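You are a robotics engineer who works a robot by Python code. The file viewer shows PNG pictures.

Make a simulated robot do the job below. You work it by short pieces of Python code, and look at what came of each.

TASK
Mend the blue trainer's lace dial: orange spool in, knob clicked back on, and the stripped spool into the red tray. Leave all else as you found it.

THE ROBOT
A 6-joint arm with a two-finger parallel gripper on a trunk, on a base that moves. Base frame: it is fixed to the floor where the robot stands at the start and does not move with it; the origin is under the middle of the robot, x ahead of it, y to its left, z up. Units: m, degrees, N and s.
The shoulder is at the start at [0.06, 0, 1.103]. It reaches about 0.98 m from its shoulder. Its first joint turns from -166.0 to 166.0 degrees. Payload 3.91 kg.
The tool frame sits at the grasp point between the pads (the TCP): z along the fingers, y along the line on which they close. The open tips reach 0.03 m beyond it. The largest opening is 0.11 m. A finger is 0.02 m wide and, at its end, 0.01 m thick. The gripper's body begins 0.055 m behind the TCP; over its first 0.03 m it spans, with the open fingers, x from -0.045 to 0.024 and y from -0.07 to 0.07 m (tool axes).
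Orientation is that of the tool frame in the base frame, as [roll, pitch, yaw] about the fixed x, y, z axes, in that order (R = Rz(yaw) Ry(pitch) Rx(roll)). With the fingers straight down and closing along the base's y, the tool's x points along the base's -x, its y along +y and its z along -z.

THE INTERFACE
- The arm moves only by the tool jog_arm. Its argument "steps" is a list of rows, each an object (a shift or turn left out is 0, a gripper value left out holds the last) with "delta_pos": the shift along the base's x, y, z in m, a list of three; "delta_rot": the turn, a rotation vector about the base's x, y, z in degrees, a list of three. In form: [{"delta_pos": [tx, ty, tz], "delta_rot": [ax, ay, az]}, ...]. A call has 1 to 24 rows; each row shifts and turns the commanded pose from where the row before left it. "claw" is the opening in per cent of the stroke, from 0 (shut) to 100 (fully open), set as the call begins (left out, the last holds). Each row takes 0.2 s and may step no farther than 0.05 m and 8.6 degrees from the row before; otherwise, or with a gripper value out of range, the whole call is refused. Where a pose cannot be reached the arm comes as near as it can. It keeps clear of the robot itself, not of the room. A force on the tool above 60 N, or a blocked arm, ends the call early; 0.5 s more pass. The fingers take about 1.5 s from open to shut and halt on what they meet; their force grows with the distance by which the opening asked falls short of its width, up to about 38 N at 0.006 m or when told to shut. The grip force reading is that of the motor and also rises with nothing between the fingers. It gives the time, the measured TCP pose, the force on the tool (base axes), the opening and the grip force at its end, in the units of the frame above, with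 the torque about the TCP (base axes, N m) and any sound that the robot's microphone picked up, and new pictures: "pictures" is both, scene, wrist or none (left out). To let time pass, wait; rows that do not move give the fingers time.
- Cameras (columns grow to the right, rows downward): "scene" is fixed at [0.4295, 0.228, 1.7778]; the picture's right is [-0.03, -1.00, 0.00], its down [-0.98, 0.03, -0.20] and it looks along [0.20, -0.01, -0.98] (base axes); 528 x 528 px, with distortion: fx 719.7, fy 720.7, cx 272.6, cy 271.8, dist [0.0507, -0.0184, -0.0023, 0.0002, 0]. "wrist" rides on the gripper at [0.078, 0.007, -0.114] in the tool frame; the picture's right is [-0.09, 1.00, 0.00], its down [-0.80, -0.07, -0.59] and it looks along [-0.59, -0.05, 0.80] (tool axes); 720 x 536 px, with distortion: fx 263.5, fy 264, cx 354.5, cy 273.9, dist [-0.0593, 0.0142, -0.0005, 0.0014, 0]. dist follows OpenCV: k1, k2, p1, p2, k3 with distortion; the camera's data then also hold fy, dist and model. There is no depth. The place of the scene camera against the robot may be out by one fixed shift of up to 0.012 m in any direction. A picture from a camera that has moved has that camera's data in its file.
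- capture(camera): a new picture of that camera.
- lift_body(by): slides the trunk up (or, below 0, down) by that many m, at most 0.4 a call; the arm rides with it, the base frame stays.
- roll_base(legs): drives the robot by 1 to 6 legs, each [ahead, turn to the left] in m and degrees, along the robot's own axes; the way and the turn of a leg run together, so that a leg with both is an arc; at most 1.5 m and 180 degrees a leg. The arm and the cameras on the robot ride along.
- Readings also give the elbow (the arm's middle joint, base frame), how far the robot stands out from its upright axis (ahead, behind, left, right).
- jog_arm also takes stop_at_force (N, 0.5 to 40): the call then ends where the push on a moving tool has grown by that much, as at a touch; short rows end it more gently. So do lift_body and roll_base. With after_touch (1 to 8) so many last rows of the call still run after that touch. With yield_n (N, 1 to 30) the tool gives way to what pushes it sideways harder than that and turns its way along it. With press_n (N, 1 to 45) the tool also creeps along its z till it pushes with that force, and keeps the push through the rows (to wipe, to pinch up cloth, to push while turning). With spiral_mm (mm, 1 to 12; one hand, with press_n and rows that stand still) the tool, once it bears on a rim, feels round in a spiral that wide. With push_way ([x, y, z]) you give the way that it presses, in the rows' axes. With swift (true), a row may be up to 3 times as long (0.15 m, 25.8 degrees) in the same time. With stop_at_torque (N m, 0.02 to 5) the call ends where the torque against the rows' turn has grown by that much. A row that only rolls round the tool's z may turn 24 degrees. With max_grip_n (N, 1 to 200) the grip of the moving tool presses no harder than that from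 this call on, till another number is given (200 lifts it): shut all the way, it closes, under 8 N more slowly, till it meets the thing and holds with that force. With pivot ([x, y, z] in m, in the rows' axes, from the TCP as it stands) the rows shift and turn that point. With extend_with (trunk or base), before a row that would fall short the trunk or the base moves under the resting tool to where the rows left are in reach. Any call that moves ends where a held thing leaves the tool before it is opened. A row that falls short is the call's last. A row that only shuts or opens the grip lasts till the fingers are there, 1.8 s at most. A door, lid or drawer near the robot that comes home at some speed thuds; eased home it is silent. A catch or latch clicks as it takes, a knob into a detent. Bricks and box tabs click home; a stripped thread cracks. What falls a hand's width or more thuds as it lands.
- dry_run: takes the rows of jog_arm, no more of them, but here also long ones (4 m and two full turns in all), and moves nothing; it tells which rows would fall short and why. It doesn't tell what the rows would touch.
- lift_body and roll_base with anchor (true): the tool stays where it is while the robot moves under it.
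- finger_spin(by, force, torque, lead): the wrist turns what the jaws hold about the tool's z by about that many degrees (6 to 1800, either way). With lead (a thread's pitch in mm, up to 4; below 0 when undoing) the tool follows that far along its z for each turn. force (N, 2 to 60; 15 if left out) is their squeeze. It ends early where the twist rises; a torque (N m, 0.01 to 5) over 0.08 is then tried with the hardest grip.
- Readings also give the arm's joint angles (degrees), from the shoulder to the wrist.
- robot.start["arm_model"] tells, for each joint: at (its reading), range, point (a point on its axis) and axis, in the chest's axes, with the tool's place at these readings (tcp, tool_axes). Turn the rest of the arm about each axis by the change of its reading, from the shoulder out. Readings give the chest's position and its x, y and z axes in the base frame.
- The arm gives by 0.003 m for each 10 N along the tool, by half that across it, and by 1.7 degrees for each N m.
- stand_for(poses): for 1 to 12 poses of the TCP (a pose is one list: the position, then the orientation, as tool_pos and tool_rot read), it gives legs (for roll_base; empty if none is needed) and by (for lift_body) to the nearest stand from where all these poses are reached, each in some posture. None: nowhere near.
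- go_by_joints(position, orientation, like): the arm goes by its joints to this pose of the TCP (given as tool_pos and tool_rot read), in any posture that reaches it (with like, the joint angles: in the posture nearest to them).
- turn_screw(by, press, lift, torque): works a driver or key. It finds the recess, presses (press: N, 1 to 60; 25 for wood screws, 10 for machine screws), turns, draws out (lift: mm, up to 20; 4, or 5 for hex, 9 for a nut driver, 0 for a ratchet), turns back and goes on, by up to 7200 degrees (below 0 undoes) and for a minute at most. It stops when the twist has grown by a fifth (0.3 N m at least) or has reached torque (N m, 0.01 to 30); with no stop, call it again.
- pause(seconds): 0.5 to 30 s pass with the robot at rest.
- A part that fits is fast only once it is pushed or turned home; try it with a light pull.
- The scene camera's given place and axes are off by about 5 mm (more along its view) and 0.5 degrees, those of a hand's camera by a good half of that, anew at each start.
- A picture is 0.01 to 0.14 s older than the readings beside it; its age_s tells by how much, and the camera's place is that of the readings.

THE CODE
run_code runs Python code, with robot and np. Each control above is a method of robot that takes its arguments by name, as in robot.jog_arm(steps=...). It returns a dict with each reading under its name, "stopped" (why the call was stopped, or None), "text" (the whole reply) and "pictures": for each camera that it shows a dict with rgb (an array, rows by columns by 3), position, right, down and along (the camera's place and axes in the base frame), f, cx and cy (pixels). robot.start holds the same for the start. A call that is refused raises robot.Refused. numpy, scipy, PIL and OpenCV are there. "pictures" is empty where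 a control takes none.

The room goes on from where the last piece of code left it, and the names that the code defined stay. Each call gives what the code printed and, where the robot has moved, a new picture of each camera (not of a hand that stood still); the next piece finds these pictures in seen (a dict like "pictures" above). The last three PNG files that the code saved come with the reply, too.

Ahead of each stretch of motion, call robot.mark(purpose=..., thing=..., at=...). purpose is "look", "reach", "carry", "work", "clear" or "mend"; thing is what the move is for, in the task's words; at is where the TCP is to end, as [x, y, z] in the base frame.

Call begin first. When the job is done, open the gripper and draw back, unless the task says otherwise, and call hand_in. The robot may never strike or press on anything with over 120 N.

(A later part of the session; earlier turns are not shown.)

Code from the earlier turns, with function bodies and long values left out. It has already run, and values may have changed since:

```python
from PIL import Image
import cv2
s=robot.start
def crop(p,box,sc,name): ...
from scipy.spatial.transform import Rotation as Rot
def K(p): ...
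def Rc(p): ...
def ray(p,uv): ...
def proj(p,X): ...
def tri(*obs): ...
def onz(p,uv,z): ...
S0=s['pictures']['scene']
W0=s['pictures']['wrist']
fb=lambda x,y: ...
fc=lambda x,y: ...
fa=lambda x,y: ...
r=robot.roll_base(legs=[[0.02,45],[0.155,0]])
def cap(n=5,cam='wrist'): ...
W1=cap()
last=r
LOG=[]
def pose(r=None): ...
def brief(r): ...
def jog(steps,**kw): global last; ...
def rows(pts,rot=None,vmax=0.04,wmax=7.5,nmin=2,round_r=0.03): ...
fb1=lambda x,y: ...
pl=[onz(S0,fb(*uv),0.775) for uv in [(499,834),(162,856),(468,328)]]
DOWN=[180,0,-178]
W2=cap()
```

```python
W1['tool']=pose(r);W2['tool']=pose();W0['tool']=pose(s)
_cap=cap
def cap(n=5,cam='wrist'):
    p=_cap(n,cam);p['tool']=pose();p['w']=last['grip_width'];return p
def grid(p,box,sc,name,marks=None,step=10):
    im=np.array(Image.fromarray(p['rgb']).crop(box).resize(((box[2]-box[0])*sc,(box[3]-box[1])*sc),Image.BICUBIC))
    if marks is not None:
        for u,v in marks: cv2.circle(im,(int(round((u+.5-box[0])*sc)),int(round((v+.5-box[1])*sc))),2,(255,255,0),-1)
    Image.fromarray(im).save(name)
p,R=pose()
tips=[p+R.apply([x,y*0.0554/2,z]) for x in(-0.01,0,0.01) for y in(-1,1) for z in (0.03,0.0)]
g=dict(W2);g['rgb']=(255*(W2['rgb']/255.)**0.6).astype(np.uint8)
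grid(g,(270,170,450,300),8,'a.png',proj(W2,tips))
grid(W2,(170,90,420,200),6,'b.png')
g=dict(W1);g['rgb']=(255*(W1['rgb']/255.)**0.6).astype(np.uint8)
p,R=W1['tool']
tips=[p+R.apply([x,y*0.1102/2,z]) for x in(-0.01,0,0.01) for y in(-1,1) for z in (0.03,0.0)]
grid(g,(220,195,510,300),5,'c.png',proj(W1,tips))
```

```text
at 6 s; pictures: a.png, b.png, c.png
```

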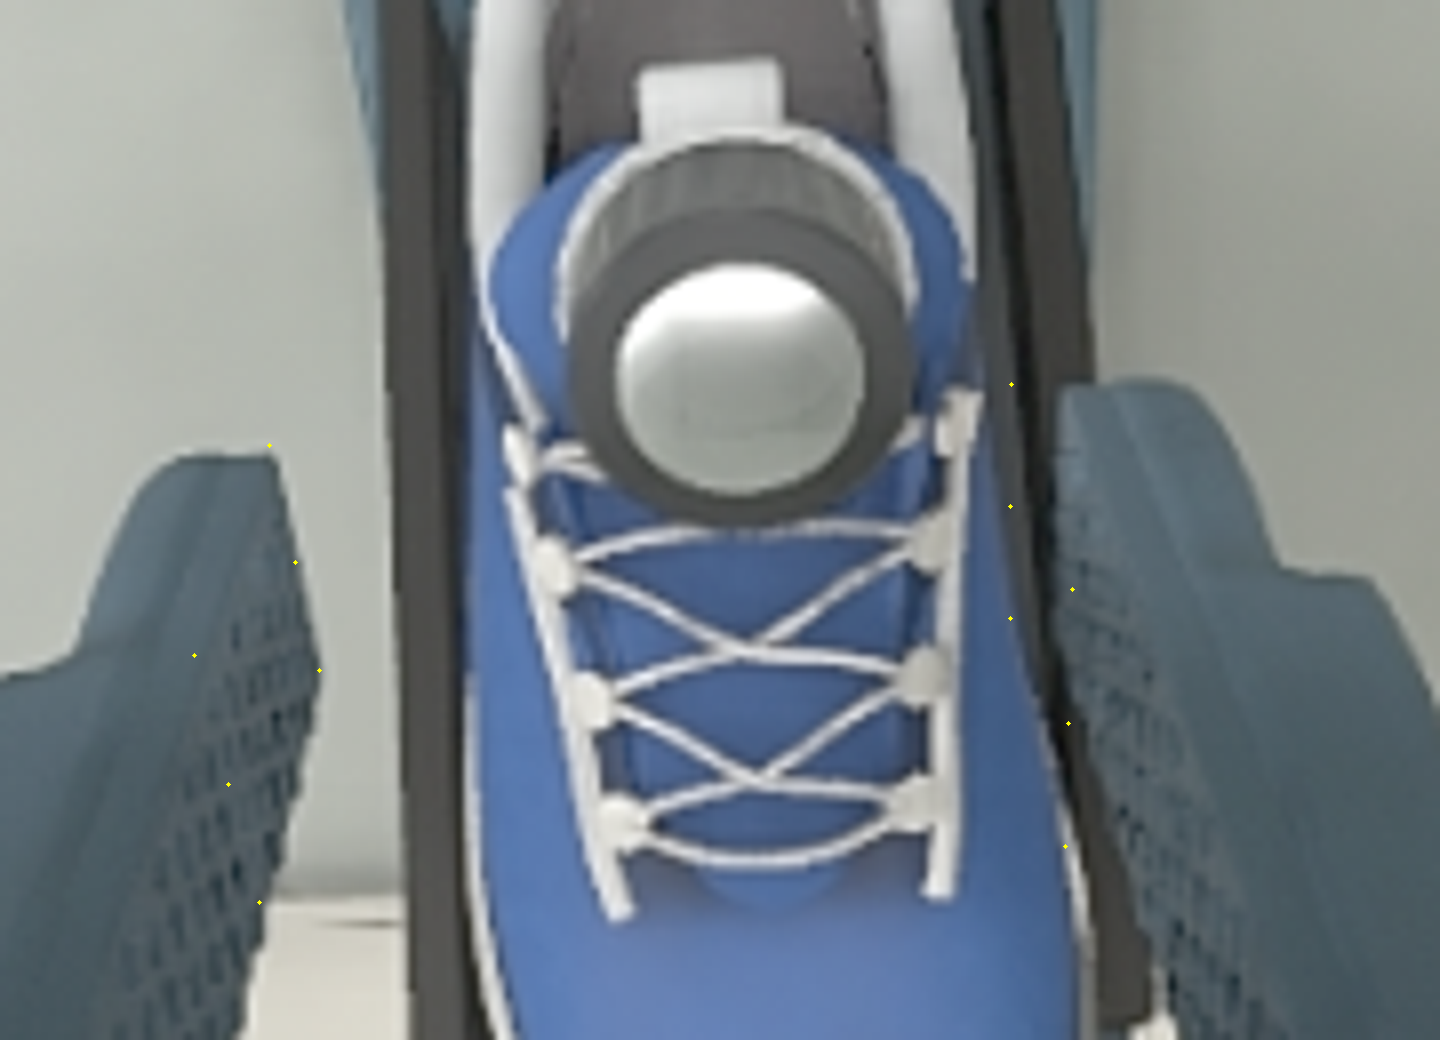

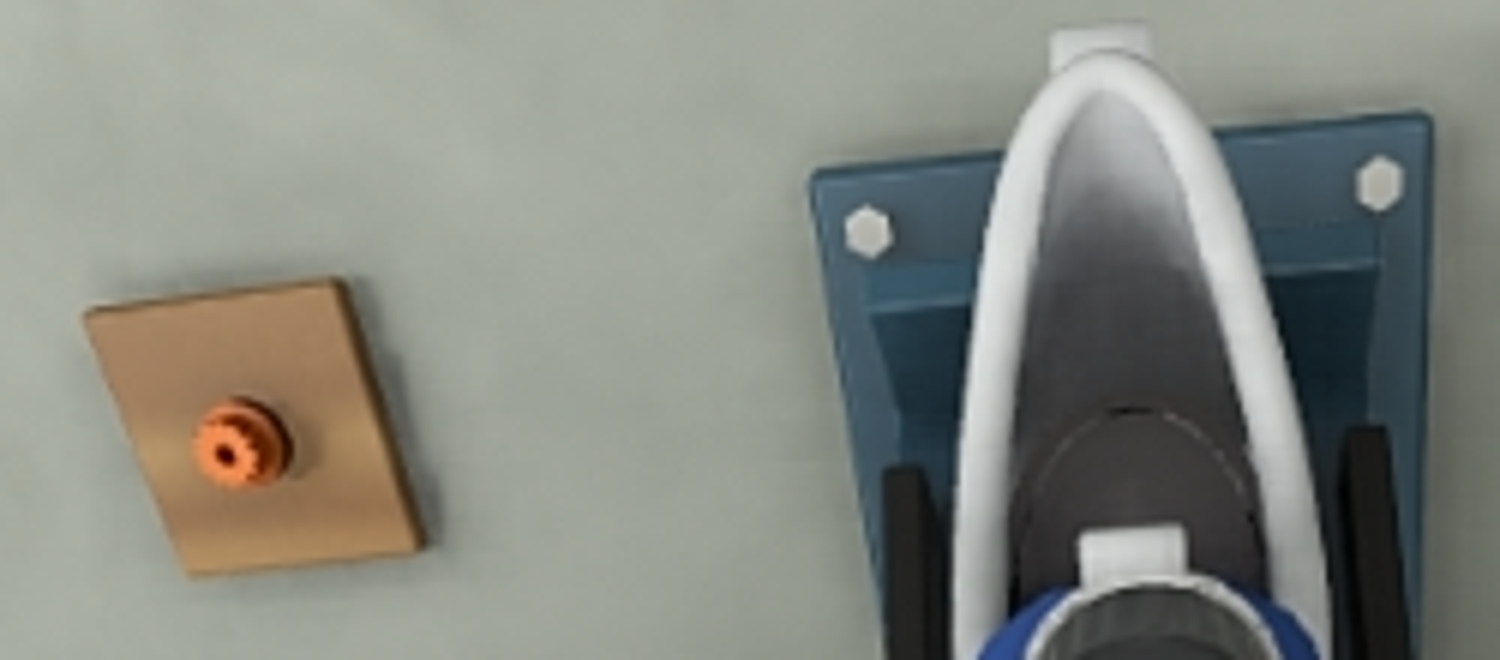

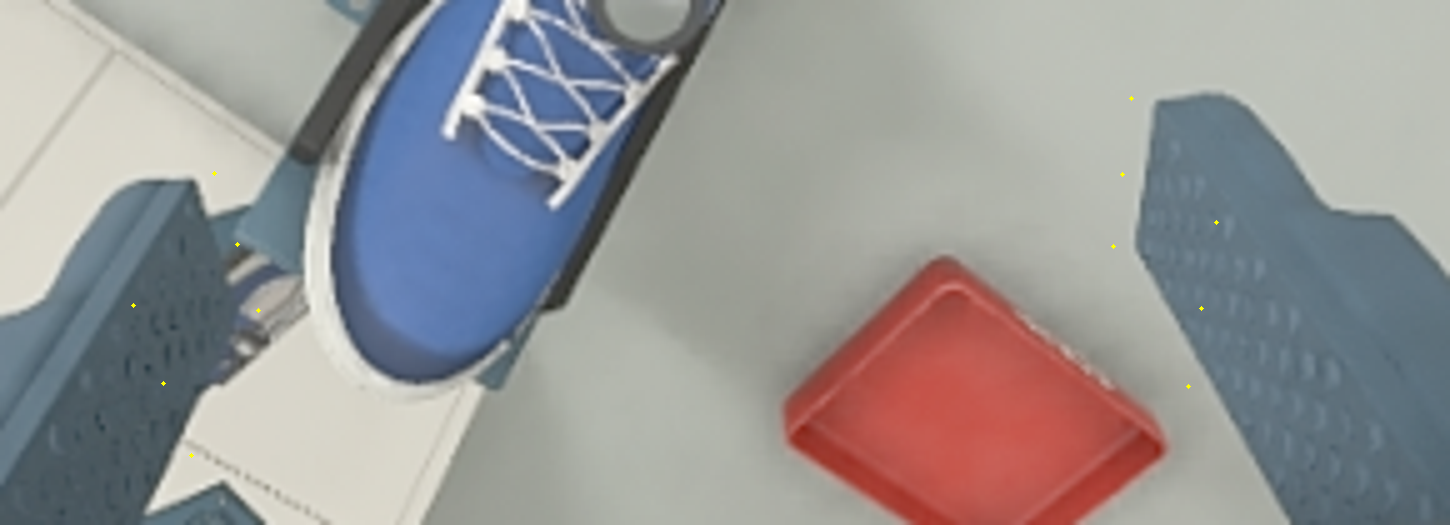

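```python
from scipy.optimize import least_squares
F=lambda x0,y0,sc:(lambda x,y:(x0+x/sc-.5,y0+y/sc-.5))
f2a=F(270,170,8);f2b=F(170,90,6);f1c=F(225,35,12);f1t=F(220,195,5);fs=F(170,220,16)
V={'S0':S0,'W0':W0,'W1':W1,'W2':W2}
OBS={
'knob':{'S0':fs(468,494),'W0':fc(866,425),'W1':fb1(397,473),'W2':f2a(741,380)},
'spool':{'S0':fb(961,710),'W0':fc(152,262),'W1':f1c(368,498),'W2':f2b(226,455)},
'bnr':{'S0':fb(1056,804),'W0':fc(90,198),'W1':f1c(308,120),'W2':f2b(83,317)},
'bnl':{'S0':fb(871,817),'W0':fc(204,188),'W1':f1c(698,452),'W2':f2b(333,281)},
'bfr':{'S0':fb(1041,623),'W0':fc(73,303),'W1':f1c(115,550),'W2':f2b(190,577)},
'bfl':{'S0':fb(858,636),'W0':fc(182,293),'W1':f1c(492,845),'W2':f2b(418,550)},
'boltnr':{'S0':fb(499,834),'W0':fc(430,175),'W1':fb1(351,113),'W2':f2b(868,232)},
'boltnl':{'S0':fb(162,856),'W0':fc(632,155),'W1':fb1(573,306),'W2':f2b(1380,184)},
'boltfr':{'S0':fb(468,328),'W0':fc(331,438),'W1':fb1(107,473)},
'eye1':{'S0':fb(326,381),'W0':fc(704,522),'W1':fb1(221,581),'W2':f2a(622,824)},
'x1':{'S0':fb(263,410),'W1':fb1(286,593),'W2':f2a(760,780)},
'x2':{'S0':fs(470,52),'W1':fb1(312,552),'W2':f2a(748,651)},
'tabr':{'S0':fs(612,846),'W1':fb1(426,366),'W2':f2a(638,68)},
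'tabl':{'S0':fs(432,853),'W1':fb1(463,394),'W2':f2a(779,57)},
}
FING=[([0.01,-0.0551,0.03],f1t(193,180)),([0.01,0.0551,0.03],f1t(1156,101)),([-0.01,0.0551,0.03],f1t(1136,250)),([-0.01,-0.0551,0.03],f1t(240,313))]
def wcam(p,c,drift=None,nz=None):
    tp,tR=p['tool']
    R=Rc(p);pos=np.array(p['position'])
    pos=pos+R@c[:3];R=R@Rot.from_rotvec(c[3:6]).as_matrix()
    if nz is not None:
        D=Rot.from_rotvec(nz[3:]).as_matrix();pos=tp+D@(pos-tp)+nz[:3];R=D@R
    if drift is not None:
        D=Rot.from_rotvec([0,0,drift[2]]).as_matrix();pos=D@pos+[drift[0],drift[1],0];R=D@R
    q=dict(p);q.update(position=pos,right=R[:,0],down=R[:,1],along=R[:,2],f=p['f']*(1+c[6]),fy=p['fy']*(1+c[6]));return q
def bundle(usef=True,verbose=True):
    names=list(OBS);ws=[k for k in V if k[0]=='W']
    X0=np.array([tri(*[(V[k],uv) for k,uv in OBS[n].items()])[0] for n in names])
    def un(x):
        c=x[:7];sc=x[7:14];dr=x[14:17];fo=x[17:20];nz=x[20:20+6*len(ws)].reshape(-1,6);X=x[20+6*len(ws):].reshape(-1,3)
        C={k:wcam(V[k],c,dr if k=='W0' else None,nz[i]) for i,k in enumerate(ws)}
        C['S0']=wcam(dict(S0,tool=(0,0)),sc)
        return c,sc,dr,fo,nz,X,C
    def res(x):
        c,sc,dr,fo,nz,X,C=un(x);o=[]
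        for n,P in zip(names,X):
            for k,uv in OBS[n].items():o+=list((proj(C[k],P)[0]-uv)/0.35)
        if usef:
            q=wcam(W1,c);tp,tR=W1['tool']
            for P,uv in FING:
                P=np.array(P);P=P+np.sign(P)*fo
                o+=list((proj(q,tp+tR.apply(P))[0]-uv)/0.5)
        o+=list(c/[.003,.003,.005,.005,.005,.005,.005])+list(sc/[.01,.01,.012,.01,.01,.01,.005])+list(dr/[.004,.004,.005])+list(fo/[.0005,.0005,.002])+list((nz/[.0004,.0004,.0004,.0012,.0012,.0012]).ravel())
        return np.array(o)
    sol=least_squares(res,np.r_[np.zeros(20+6*len(ws)),X0.ravel()],x_scale=0.001,loss='soft_l1')
    c,sc,dr,fo,nz,X,C=un(sol.x);sd=np.sqrt(np.diag(np.linalg.inv(sol.jac.T@sol.jac)))
    if verbose:
        print('cost',sol.cost,'n',len(sol.fun));print('cam',c.round(4),sd[:7].round(4));print('scene',sc.round(4),'drift',dr.round(4),'fo',fo.round(4))
        for n,P,e in zip(names,X,sd[20+6*len(ws):].reshape(-1,3)):print(n,P.round(4),e.round(4))
    return c,dict(zip(names,X)),C
bundle(False)
CAL,PT,CAM=bundle(True)
```

```text
cost 18.85976606518936 n 140
cam [-0.0019  0.0027  0.0061  0.0026  0.0036  0.0006  0.0009] [0.0015 0.0037 0.0051 0.0033 0.0036 0.0036 0.0044]
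scene [-0.0115 -0.0132  0.0047 -0.0033  0.0073  0.0035  0.0004] drift [0.0007 0.0018 0.0034] fo [ 0.  0. -0.]
knob [0.6333 0.3123 0.9661] [0.0012 0.0013 0.0065]
spool [0.6296 0.1131 0.7853] [0.0014 0.0018 0.0068]
bnr [0.6016 0.0821 0.7673] [0.0015 0.0019 0.0069]
bnl [0.5994 0.1411 0.7687] [0.0014 0.0017 0.0069]
bfr [0.66   0.0841 0.7683] [0.0015 0.0019 0.0069]
bfl [0.6572 0.1431 0.7711] [0.0014 0.0017 0.0069]
boltnr [0.5976 0.2581 0.7725] [0.0013 0.0014 0.0069]
boltnl [0.5945 0.3637 0.7722] [0.0014 0.0014 0.007 ]
boltfr [0.7625 0.263  0.7728] [0.0016 0.0016 0.0071]
eye1 [0.6929 0.2972 0.9501] [0.0013 0.0013 0.0065]
x1 [0.6836 0.3129 0.9556] [0.0014 0.0013 0.0065]
x2 [0.6703 0.3121 0.951 ] [0.0014 0.0013 0.0065]
tabr [0.6118 0.3042 0.9447] [0.0012 0.0013 0.0069]
tabl [0.6119 0.3171 0.943 ] [0.0013 0.0013 0.0071]
cost 22.27574831938089 n 148
cam [-0.001  -0.001   0.0072  0.0011  0.0047 -0.0007  0.0021] [0.0005 0.0013 0.0023 0.0027 0.003  0.0024 0.0046]
scene [-0.0111 -0.01    0.0061 -0.0021  0.0063  0.002   0.0007] drift [0.0007 0.0005 0.0027] fo [-0.0005 -0.0002 -0.0009]
knob [0.6317 0.313  0.9622] [0.001  0.0007 0.003 ]
spool [0.6286 0.1134 0.781 ] [0.0012 0.0013 0.0035]
bnr [0.6006 0.0824 0.7629] [0.0013 0.0014 0.0036]
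bnl [0.5983 0.1415 0.7643] [0.0012 0.0012 0.0036]
bfr [0.6591 0.0845 0.7639] [0.0014 0.0015 0.0036]
bfl [0.6562 0.1436 0.7667] [0.0013 0.0013 0.0036]
boltnr [0.5963 0.2588 0.768 ] [0.0011 0.001  0.0036]
boltnl [0.5931 0.3646 0.7676] [0.0012 0.0012 0.0038]
boltfr [0.7617 0.2639 0.7683] [0.0017 0.0012 0.0039]
eye1 [0.6915 0.298  0.9462] [0.0013 0.0008 0.003 ]
x1 [0.6823 0.3137 0.9515] [0.0014 0.0008 0.0031]
x2 [0.669  0.3129 0.9469] [0.0013 0.0008 0.0032]
tabr [0.6105 0.3049 0.9398] [0.0011 0.0007 0.0038]
tabl [0.6106 0.3179 0.9378] [0.0012 0.0008 0.0042]
at 6 s; pictures: none, as the robot has not moved
```

```python
def circ(c,r,n=72,ax=(0,0,1)):
    ax=np.array(ax,float);ax/=np.linalg.norm(ax);e1=np.cross([0,1,0],ax);e1/=np.linalg.norm(e1);e2=np.cross(ax,e1)
    t=np.linspace(0,2*np.pi,n,endpoint=False);return np.array(c)+r*(np.outer(np.cos(t),e1)+np.outer(np.sin(t),e2))
def fitc(q,uvs,z):
    P=[]
    for uv in uvs:
        o,d=ray(q,uv);P.append((o+d*(z-o[2])/d[2])[:2])
    P=np.array(P);A=np.c_[2*P,np.ones(len(P))];x=np.linalg.lstsq(A,(P**2).sum(1),rcond=None)[0]
    r=np.sqrt(x[2]+x[0]**2+x[1]**2);return np.r_[x[:2],z].round(4),round(r,4),round(float(np.std(np.linalg.norm(P-x[:2],axis=1))),5)
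def view(q,c,half,sc,marks=None,gam=0.7):
    u,v=(proj(q,c)[0] if len(c)==3 else c);box=(int(u)-half,int(v)-half,int(u)+half,int(v)+half)
    im=np.array(Image.fromarray((255*(q['rgb']/255.)**gam).astype(np.uint8)).crop(box).resize((2*half*sc,2*half*sc),Image.BICUBIC))
    if marks is not None:
        for u,v in proj(q,marks): cv2.circle(im,(int(round((u+.5-box[0])*sc)),int(round((v+.5-box[1])*sc))),1,(255,255,0),-1)
    return im,box
q=CAM['W2']
print(fitc(q,[f2a(*x) for x in [(616,380),(866,378),(741,262),(741,496)]],0.962))
print(fitc(q,[f2a(*x) for x in [(568,365),(914,365),(741,207),(741,528),(615,480),(865,478)]],0.961))
for z in (0.95,0.945,0.94):
    print('bottom',fitc(q,[f2a(*x) for x in [(738,139),(650,165),(592,222),(570,290),(825,163),(885,220),(905,280)]],z),'flange',fitc(q,[f2a(*x) for x in [(738,119),(640,148),(575,215),(554,300),(835,146),(898,210),(919,300)]],z))
k=PT['knob']
M=np.r_[circ(k,0.0115,36),circ(k-[0,0,0.001],0.016,36),circ(k-[0,0,0.018],0.016,36)]
Image.fromarray(np.vstack([np.hstack([view(CAM[n],k-[0,0,.008],30,10,M)[0] for n in ns]) for ns in (['S0','W0'],['W1','W2'])])).save('a.png')
tp,tR=W2['tool']
for uv in [(274,457),(322,670),(1059,388),(1056,620)]:
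    o,d=ray(wcam(W2,CAL),f2a(*uv));o=tR.inv().apply(o-tp);d=tR.inv().apply(d);print((o+d*(0.0291-o[2])/d[2]).round(4))
```

```text
(array([0.632 , 0.3132, 0.962 ]), np.float64(0.0111), 4e-05)
(array([0.6317, 0.3132, 0.961 ]), np.float64(0.0154), 3e-05)
bottom (array([0.6298, 0.3132, 0.95  ]), np.float64(0.0156), 5e-05) flange (array([0.6293, 0.3131, 0.95  ]), np.float64(0.0169), 3e-05)
bottom (array([0.6319, 0.3132, 0.945 ]), np.float64(0.016), 5e-05) flange (array([0.6314, 0.3131, 0.945 ]), np.float64(0.0174), 3e-05)
bottom (array([0.634 , 0.3132, 0.94  ]), np.float64(0.0164), 5e-05) flange (array([0.6334, 0.3131, 0.94  ]), np.float64(0.0178), 3e-05)
[ 0.009  -0.0262  0.0291]
[-0.0089 -0.026   0.0291]
[0.0095 0.0295 0.0291]
[-0.0093  0.0296  0.0291]
at 6 s; pictures: a.png
```

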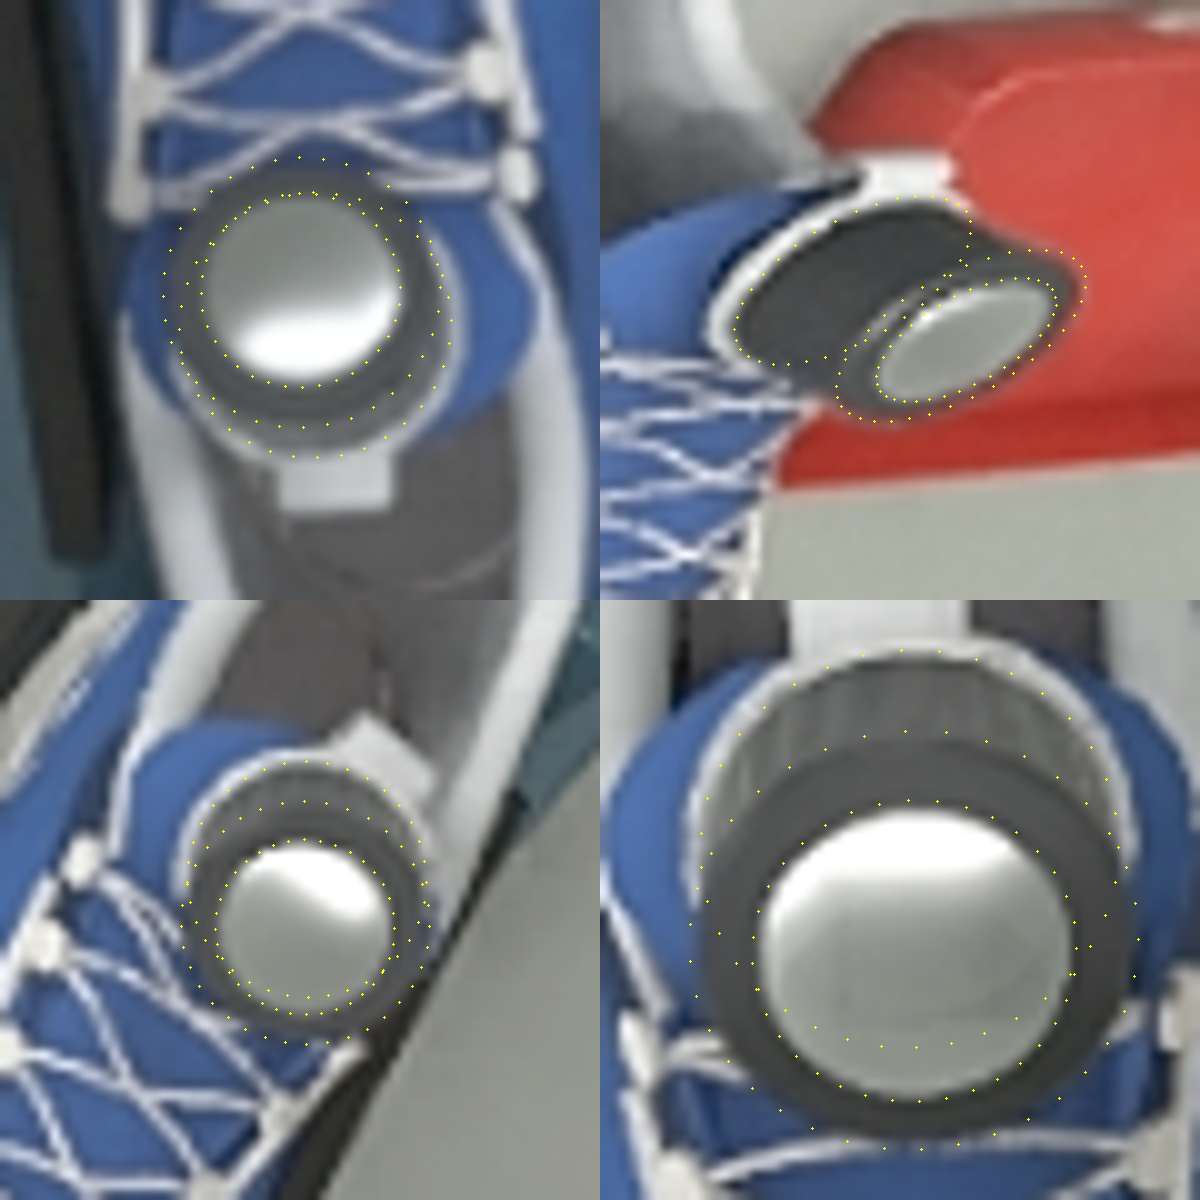

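```python
robot.mark(purpose='reach',thing='knob of the lace dial',at=[0.6318,0.3125,0.9785])
jog(rows([[0.6318,0.3125,1.0],[0.6318,0.3125,0.9785]],DOWN,vmax=0.014,round_r=0.01))
W3=cap();q=wcam(W3,CAL)
M=np.r_[circ(k,0.0111,36),circ(k-[0,0,0.001],0.0154,36),circ(k-[0,0,0.017],0.0157,36)]
def tipm(p,off=0):
    tp,tR=p['tool'];return np.array([tp+tR.apply([x,y*p['w']/2+off,0.0291]) for x in(-0.0093,0.0093) for y in(-1,1)])
im,box=view(q,k,70,9,np.r_[M,tipm(W3)]);Image.fromarray(im).save('a.png');print(box)
```

```text
time_s: 7.7 | tool_pos: [0.6322, 0.3136, 0.9799] | tool_rot: [179.8, 0.0, -178.0] | force: [-0.1, -1.1, 0.0] | moment: [0.01, 0.01, -0.02] | grip_width: 0.0554 | grip_force: 0.1 | joint angles: [25.9, 26.9, 0.0, 112.9, 0.3, 40.2, 16.9] | joints allow a turn about the tool's z of: [150.0, -190.0]
(280, 178, 420, 318)
at 8 s; pictures: scene, wrist, a.png
```

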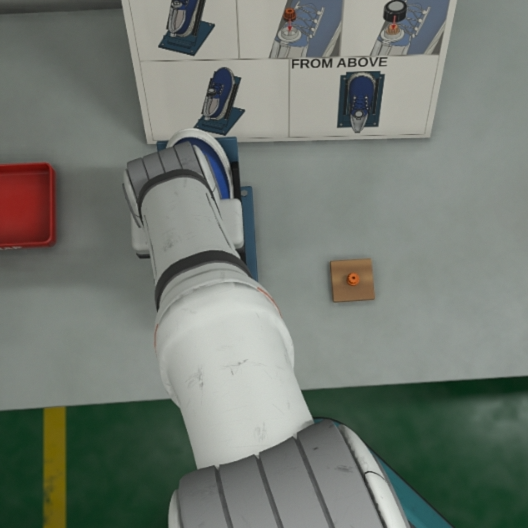

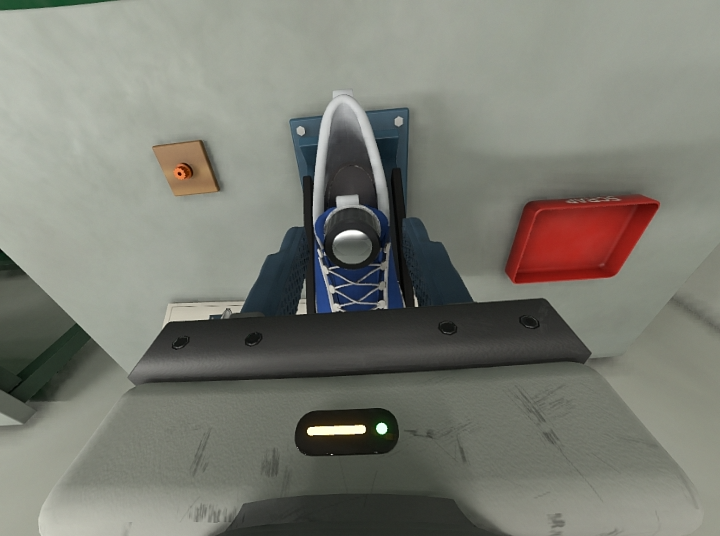

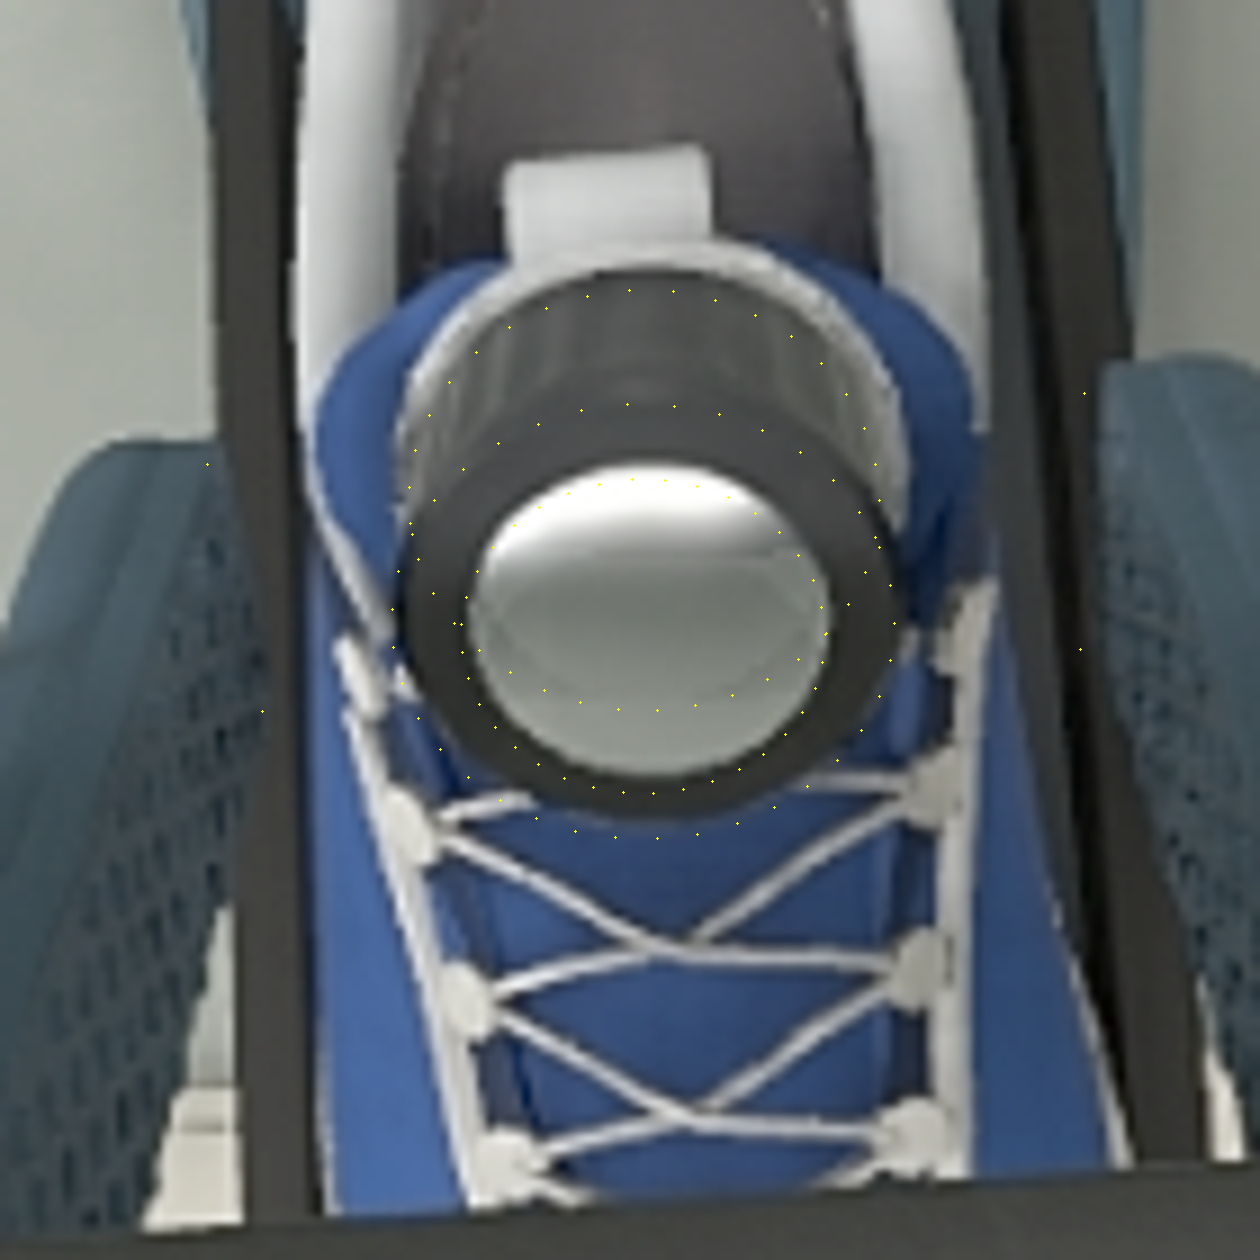

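```python
for i in range(3):
    c=robot.capture(camera='wrist');print(c.keys() if i==0 else '',c['text'].replace('\n',' | '));print(c['pictures']['wrist']['position'],c['pictures']['wrist']['along'])
for W in (W0,W1,W2,W3):
    tp,tR=W['tool'];print(tR.inv().apply(W['position']-tp).round(4),tR.inv().apply(W['along']).round(4))
```

```text
dict_keys(['stopped', 'text', 'taken', 'pictures']) taken
[0.5535 0.319  1.0936] [ 0.5926 -0.029  -0.8049]
 taken
[0.5535 0.319  1.0936] [ 0.5926 -0.029  -0.8049]
 taken
[0.5535 0.319  1.0936] [ 0.5926 -0.029  -0.8049]
[ 0.0777  0.0091 -0.1141] [-0.5909 -0.052   0.8051]
[ 0.0774  0.0073 -0.1142] [-0.5922 -0.0524  0.804 ]
[ 0.0773  0.0094 -0.114 ] [-0.5928 -0.0531  0.8036]
[ 0.0785  0.0085 -0.1137] [-0.5912 -0.0525  0.8047]
at 8 s; pictures: none, as the robot has not moved
```

```python
_q=wcam(W1,CAL);tp,tR=W1['tool']
TC=dict(position=tR.inv().apply(_q['position']-tp),right=tR.inv().apply(_q['right']),down=tR.inv().apply(_q['down']),along=tR.inv().apply(_q['along']),f=_q['f'],fy=_q['fy'],cx=_q['cx'],cy=_q['cy'],dist=_q['dist'])
def tcam(p): return dict(TC,rgb=p['rgb'])
def bcam(p,ps=None):
    tp,tR=ps or p['cmd'];q=dict(TC,rgb=p['rgb'])
    q['position']=tp+tR.apply(TC['position'])
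    for a in('right','down','along'):q[a]=tR.apply(TC[a])
    return q
f3=F(280,178,9)
for z in (0.016,0.018,0.020):
    print(fitc(TC,[f3(*x) for x in [(467,620),(832,615),(648,459),(652,776)]],z), fitc(TC,[f2a(*x) for x in [(616,380),(866,378),(741,262),(741,496)]],z+0.0505))
print(TC)
```

```text
(array([ 0.0012, -0.0013,  0.016 ]), np.float64(0.011), 1e-05) (array([-0.005 ,  0.0053,  0.0665]), np.float64(0.0111), 4e-05)
(array([ 0.    , -0.0014,  0.018 ]), np.float64(0.0112), 1e-05) (array([-0.0059,  0.0053,  0.0685]), np.float64(0.0113), 4e-05)
(array([-0.0011, -0.0015,  0.02  ]), np.float64(0.0114), 1e-05) (array([-0.0068,  0.0053,  0.0705]), np.float64(0.0114), 4e-05)
{'position': array([ 0.07402709,  0.00606614, -0.10780689]), 'right': array([-0.08460275,  0.99640433, -0.00314166]), 'down': array([-0.80164778, -0.06979691, -0.59362763]), 'along': array([-0.59173636, -0.04761142,  0.80466562]), 'f': np.float64(264.05912536667495), 'fy': np.float64(264.560186325625), 'cx': 354.5, 'cy': 273.9, 'dist': array([-0.0593,  0.0142, -0.0005,  0.0014,  0.    ])}
at 8 s; pictures: none, as the robot has not moved
```

```python
CMD=[np.array([0.632,0.314,0.9795]),Rot.from_euler('xyz',[179.85,0,-178],degrees=True)]
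_pose=pose
def pose(r=None):
    return _pose(r) if r is not None else (CMD[0].copy(),CMD[1])
def jog(steps,**kw):
    global last
    last=robot.jog_arm(steps=steps,**kw);LOG.append(last);brief(last)
    for st in steps:
        CMD[0]=CMD[0]+np.array(st.get('delta_pos',[0,0,0]));CMD[1]=Rot.from_rotvec(st.get('delta_rot',[0,0,0]),degrees=True)*CMD[1]
    if last['stopped'] or 'press_n' in kw:
        CMD[0][2]=last['tool_pos'][2]
        if np.linalg.norm(CMD[0]-last['tool_pos'])>0.003: CMD[0]=np.array(last['tool_pos'])
    print('stopped:',last['stopped'],'cmd',CMD[0].round(4))
    return last
def cap(n=5,cam='wrist'):
    p=_cap(n,cam);p['tool']=_pose(last);p['cmd']=pose();p['w']=last['grip_width']
    if cam=='wrist':print('tcp by camera',(p['position']-p['tool'][1].apply([0.0777,0.0073,-0.114])).round(4))
    return p
Z=lambda dz:{'delta_pos':[0,0,float(dz)]}
robot.mark(purpose='reach',thing='knob of the lace dial',at=[0.6317,0.3125,0.9785])
jog([{'delta_pos':[-0.0003,-0.0015,-0.001]},Z(0),Z(0),Z(0)],claw=0)
W4=cap()
im,box=view(tcam(W4),(350,248),70,9);Image.fromarray(im).save('a.png');print(box)
```

```text
time_s: 8.8 | tool_pos: [0.6329, 0.3127, 0.9791] | tool_rot: [179.8, 0.0, -178.0] | force: [0.8, -0.3, 0.0] | mean force: [-0.08, -0.38, -0.08] | moment: [0.02, -0.02, 0.04] | grip_width: 0.0309 | grip_force: 37.6 | joint angles: [26.0, 27.0, 0.0, 113.0, 0.3, 40.1, 16.7] | joints allow a turn about the tool's z of: [150.0, -190.0]
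stopped: None cmd [0.6317 0.3125 0.9785]
tcp by camera [0.6317 0.3123 0.9786]
(280, 178, 420, 318)
at 9 s; pictures: scene, wrist, a.png
```

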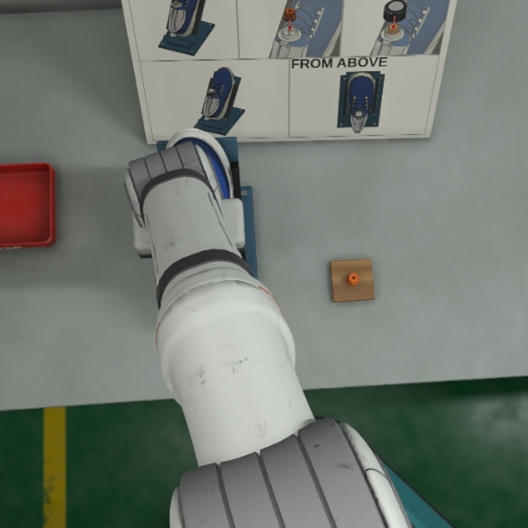

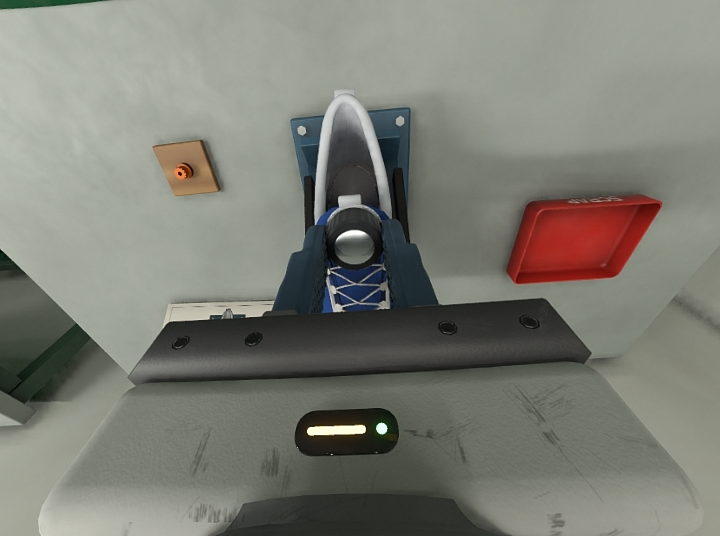

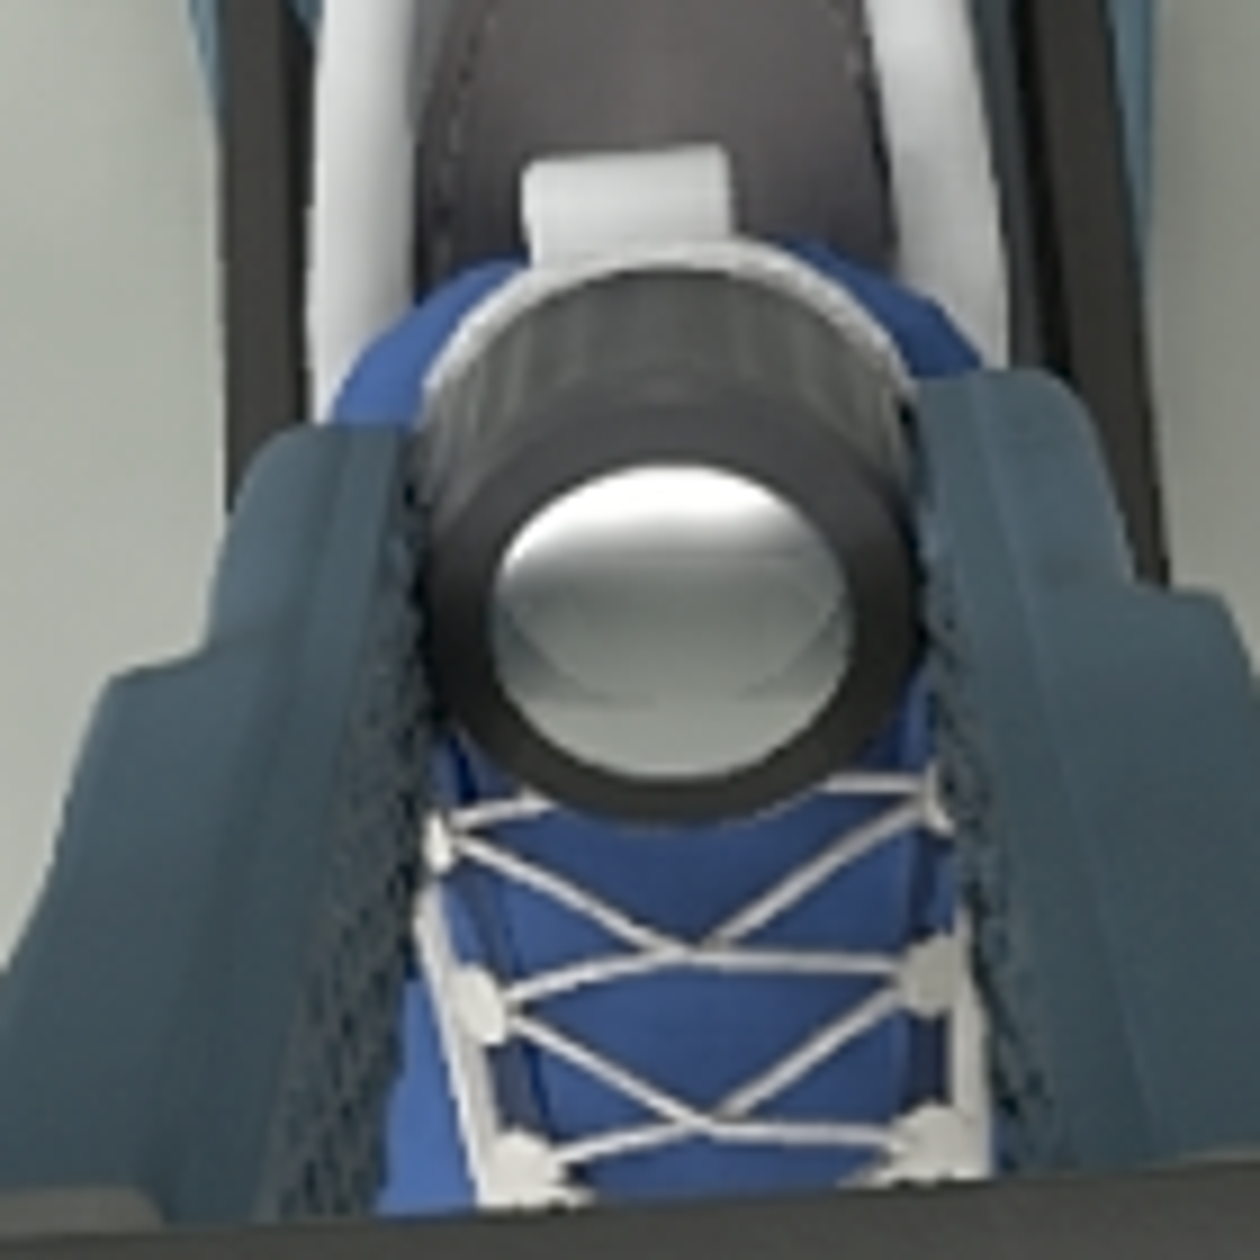

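```python
KNOB_POSE=pose()
robot.mark(purpose='work',thing='knob (pull it off the dial)',at=[0.6317,0.3125,1.0135])
jog([Z(0.002)]*6+[Z(0.004)]*2+[Z(0.005)]*3,stop_at_force=35)
W5=cap()
im,box=view(tcam(W5),(355,225),70,9);Image.fromarray(im).save('a.png');print(box)
```

```text
time_s: 11.4 | tool_pos: [0.6318, 0.3103, 1.0131] | tool_rot: [179.8, 0.0, -178.0] | force: [0.3, -0.7, 0.5] | moment: [0.0, -0.04, -0.02] | grip_width: 0.0309 | grip_force: 38.3 | joint angles: [26.1, 23.5, 0.0, 111.7, 0.2, 44.8, 16.8] | joints allow a turn about the tool's z of: [150.0, -190.0] | heard: pop
stopped: None cmd [0.6317 0.3125 1.0135]
tcp by camera [0.633  0.3126 1.0126]
(285, 155, 425, 295)
at 11 s; pictures: scene, wrist, a.png
```

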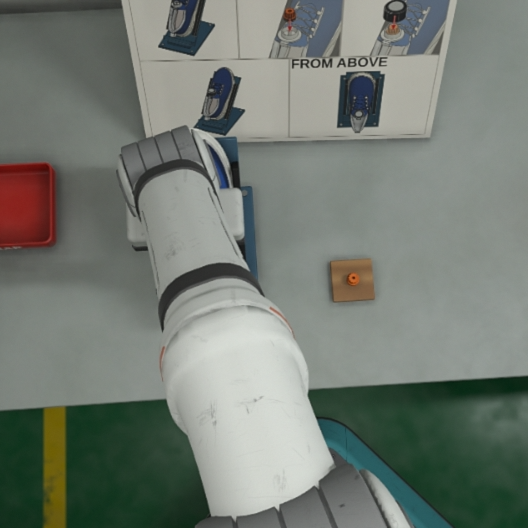

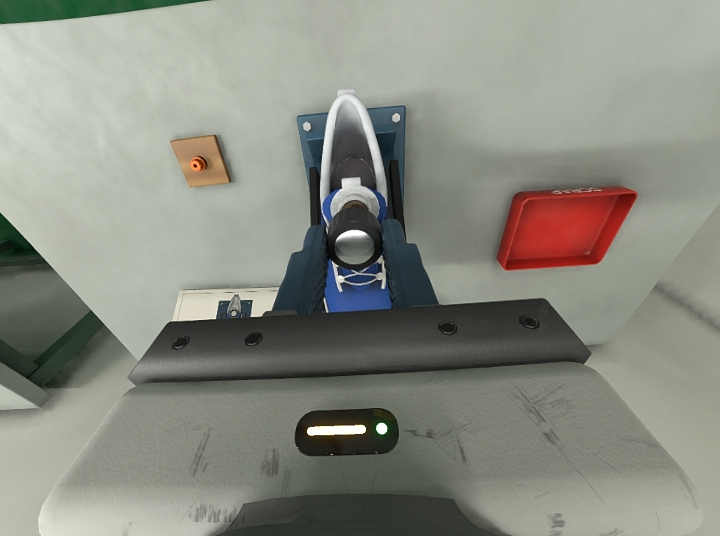

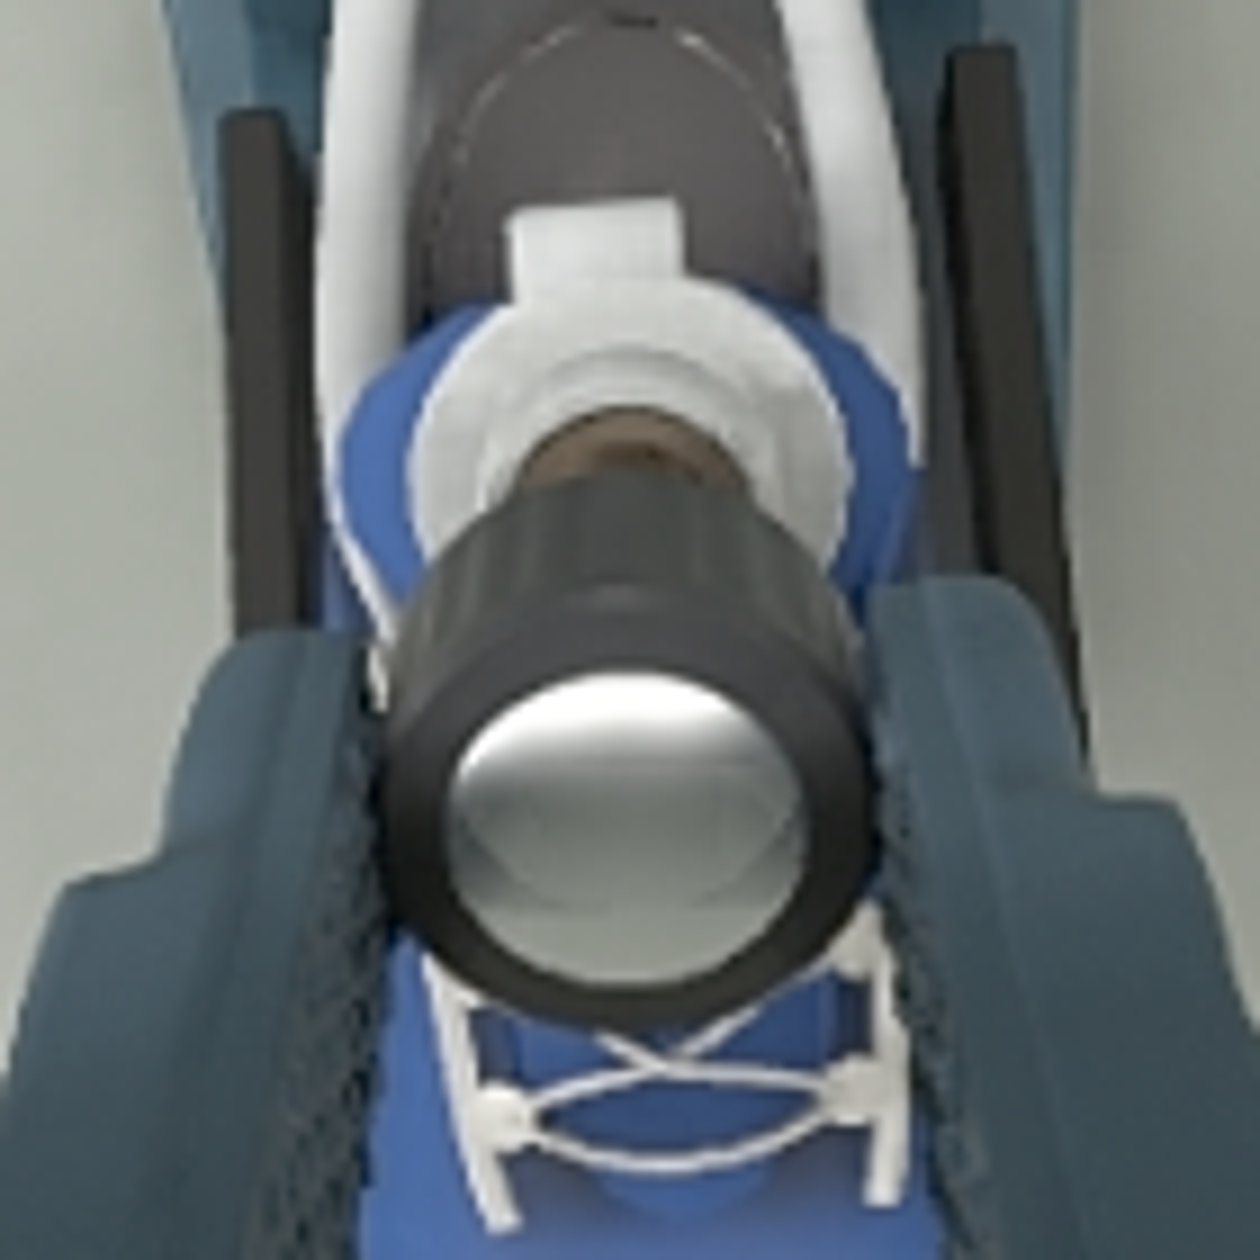

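```python
robot.mark(purpose='carry',thing='knob (set aside on the table)',at=[0.555,0.135,0.792])
jog(rows([[0.555,0.135,1.0135],[0.555,0.135,0.804]],round_r=0.10))
W6=cap();S6=cap(cam='scene')
jog([Z(-0.002)]*11,stop_at_force=3)
W7=cap()
im,box=view(tcam(W7),(345,270),70,9);Image.fromarray(im).save('a.png');print(box)
im,box=view(S6,(200,253),30,16);Image.fromarray(im).save('b.png');print(box)
```

```text
time_s: 14.3 | tool_pos: [0.5564, 0.1343, 0.8018] | tool_rot: [179.8, 0.0, -178.0] | force: [-0.6, -0.6, -0.9] | moment: [-0.03, 0.02, 0.0] | grip_width: 0.0309 | grip_force: 38.2 | joint angles: [48.2, 42.8, 0.0, 130.5, 1.3, 6.7, -6.4] | joints allow a turn about the tool's z of: [180.0, -170.0]
stopped: None cmd [0.555 0.135 0.804]
tcp by camera [0.5561 0.1355 0.8026]
time_s: 16.2 | tool_pos: [0.5552, 0.1351, 0.7938] | tool_rot: [179.8, 0.0, -178.0] | force: [0.8, -0.7, 1.1] | moment: [0.03, 0.0, -0.03] | grip_width: 0.0309 | grip_force: 37.9 | joint angles: [48.1, 44.3, 0.0, 130.1, 1.6, 5.7, -6.7] | joints allow a turn about the tool's z of: [180.0, -170.0] | stopped in row 7: the force on the tool changed by as much as was asked; the commanded pose now lies on the row's line, as far along as the tool got
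stopped: stopped in row 7: the force on the tool changed by as much as was asked; the commanded pose now lies on the row's line, as far along as the tool got cmd [0.555  0.135  0.7938]
tcp by camera [0.5569 0.1364 0.7931]
(275, 200, 415, 340)
(170, 223, 230, 283)
at 16 s; pictures: scene, wrist, a.png, b.png
```

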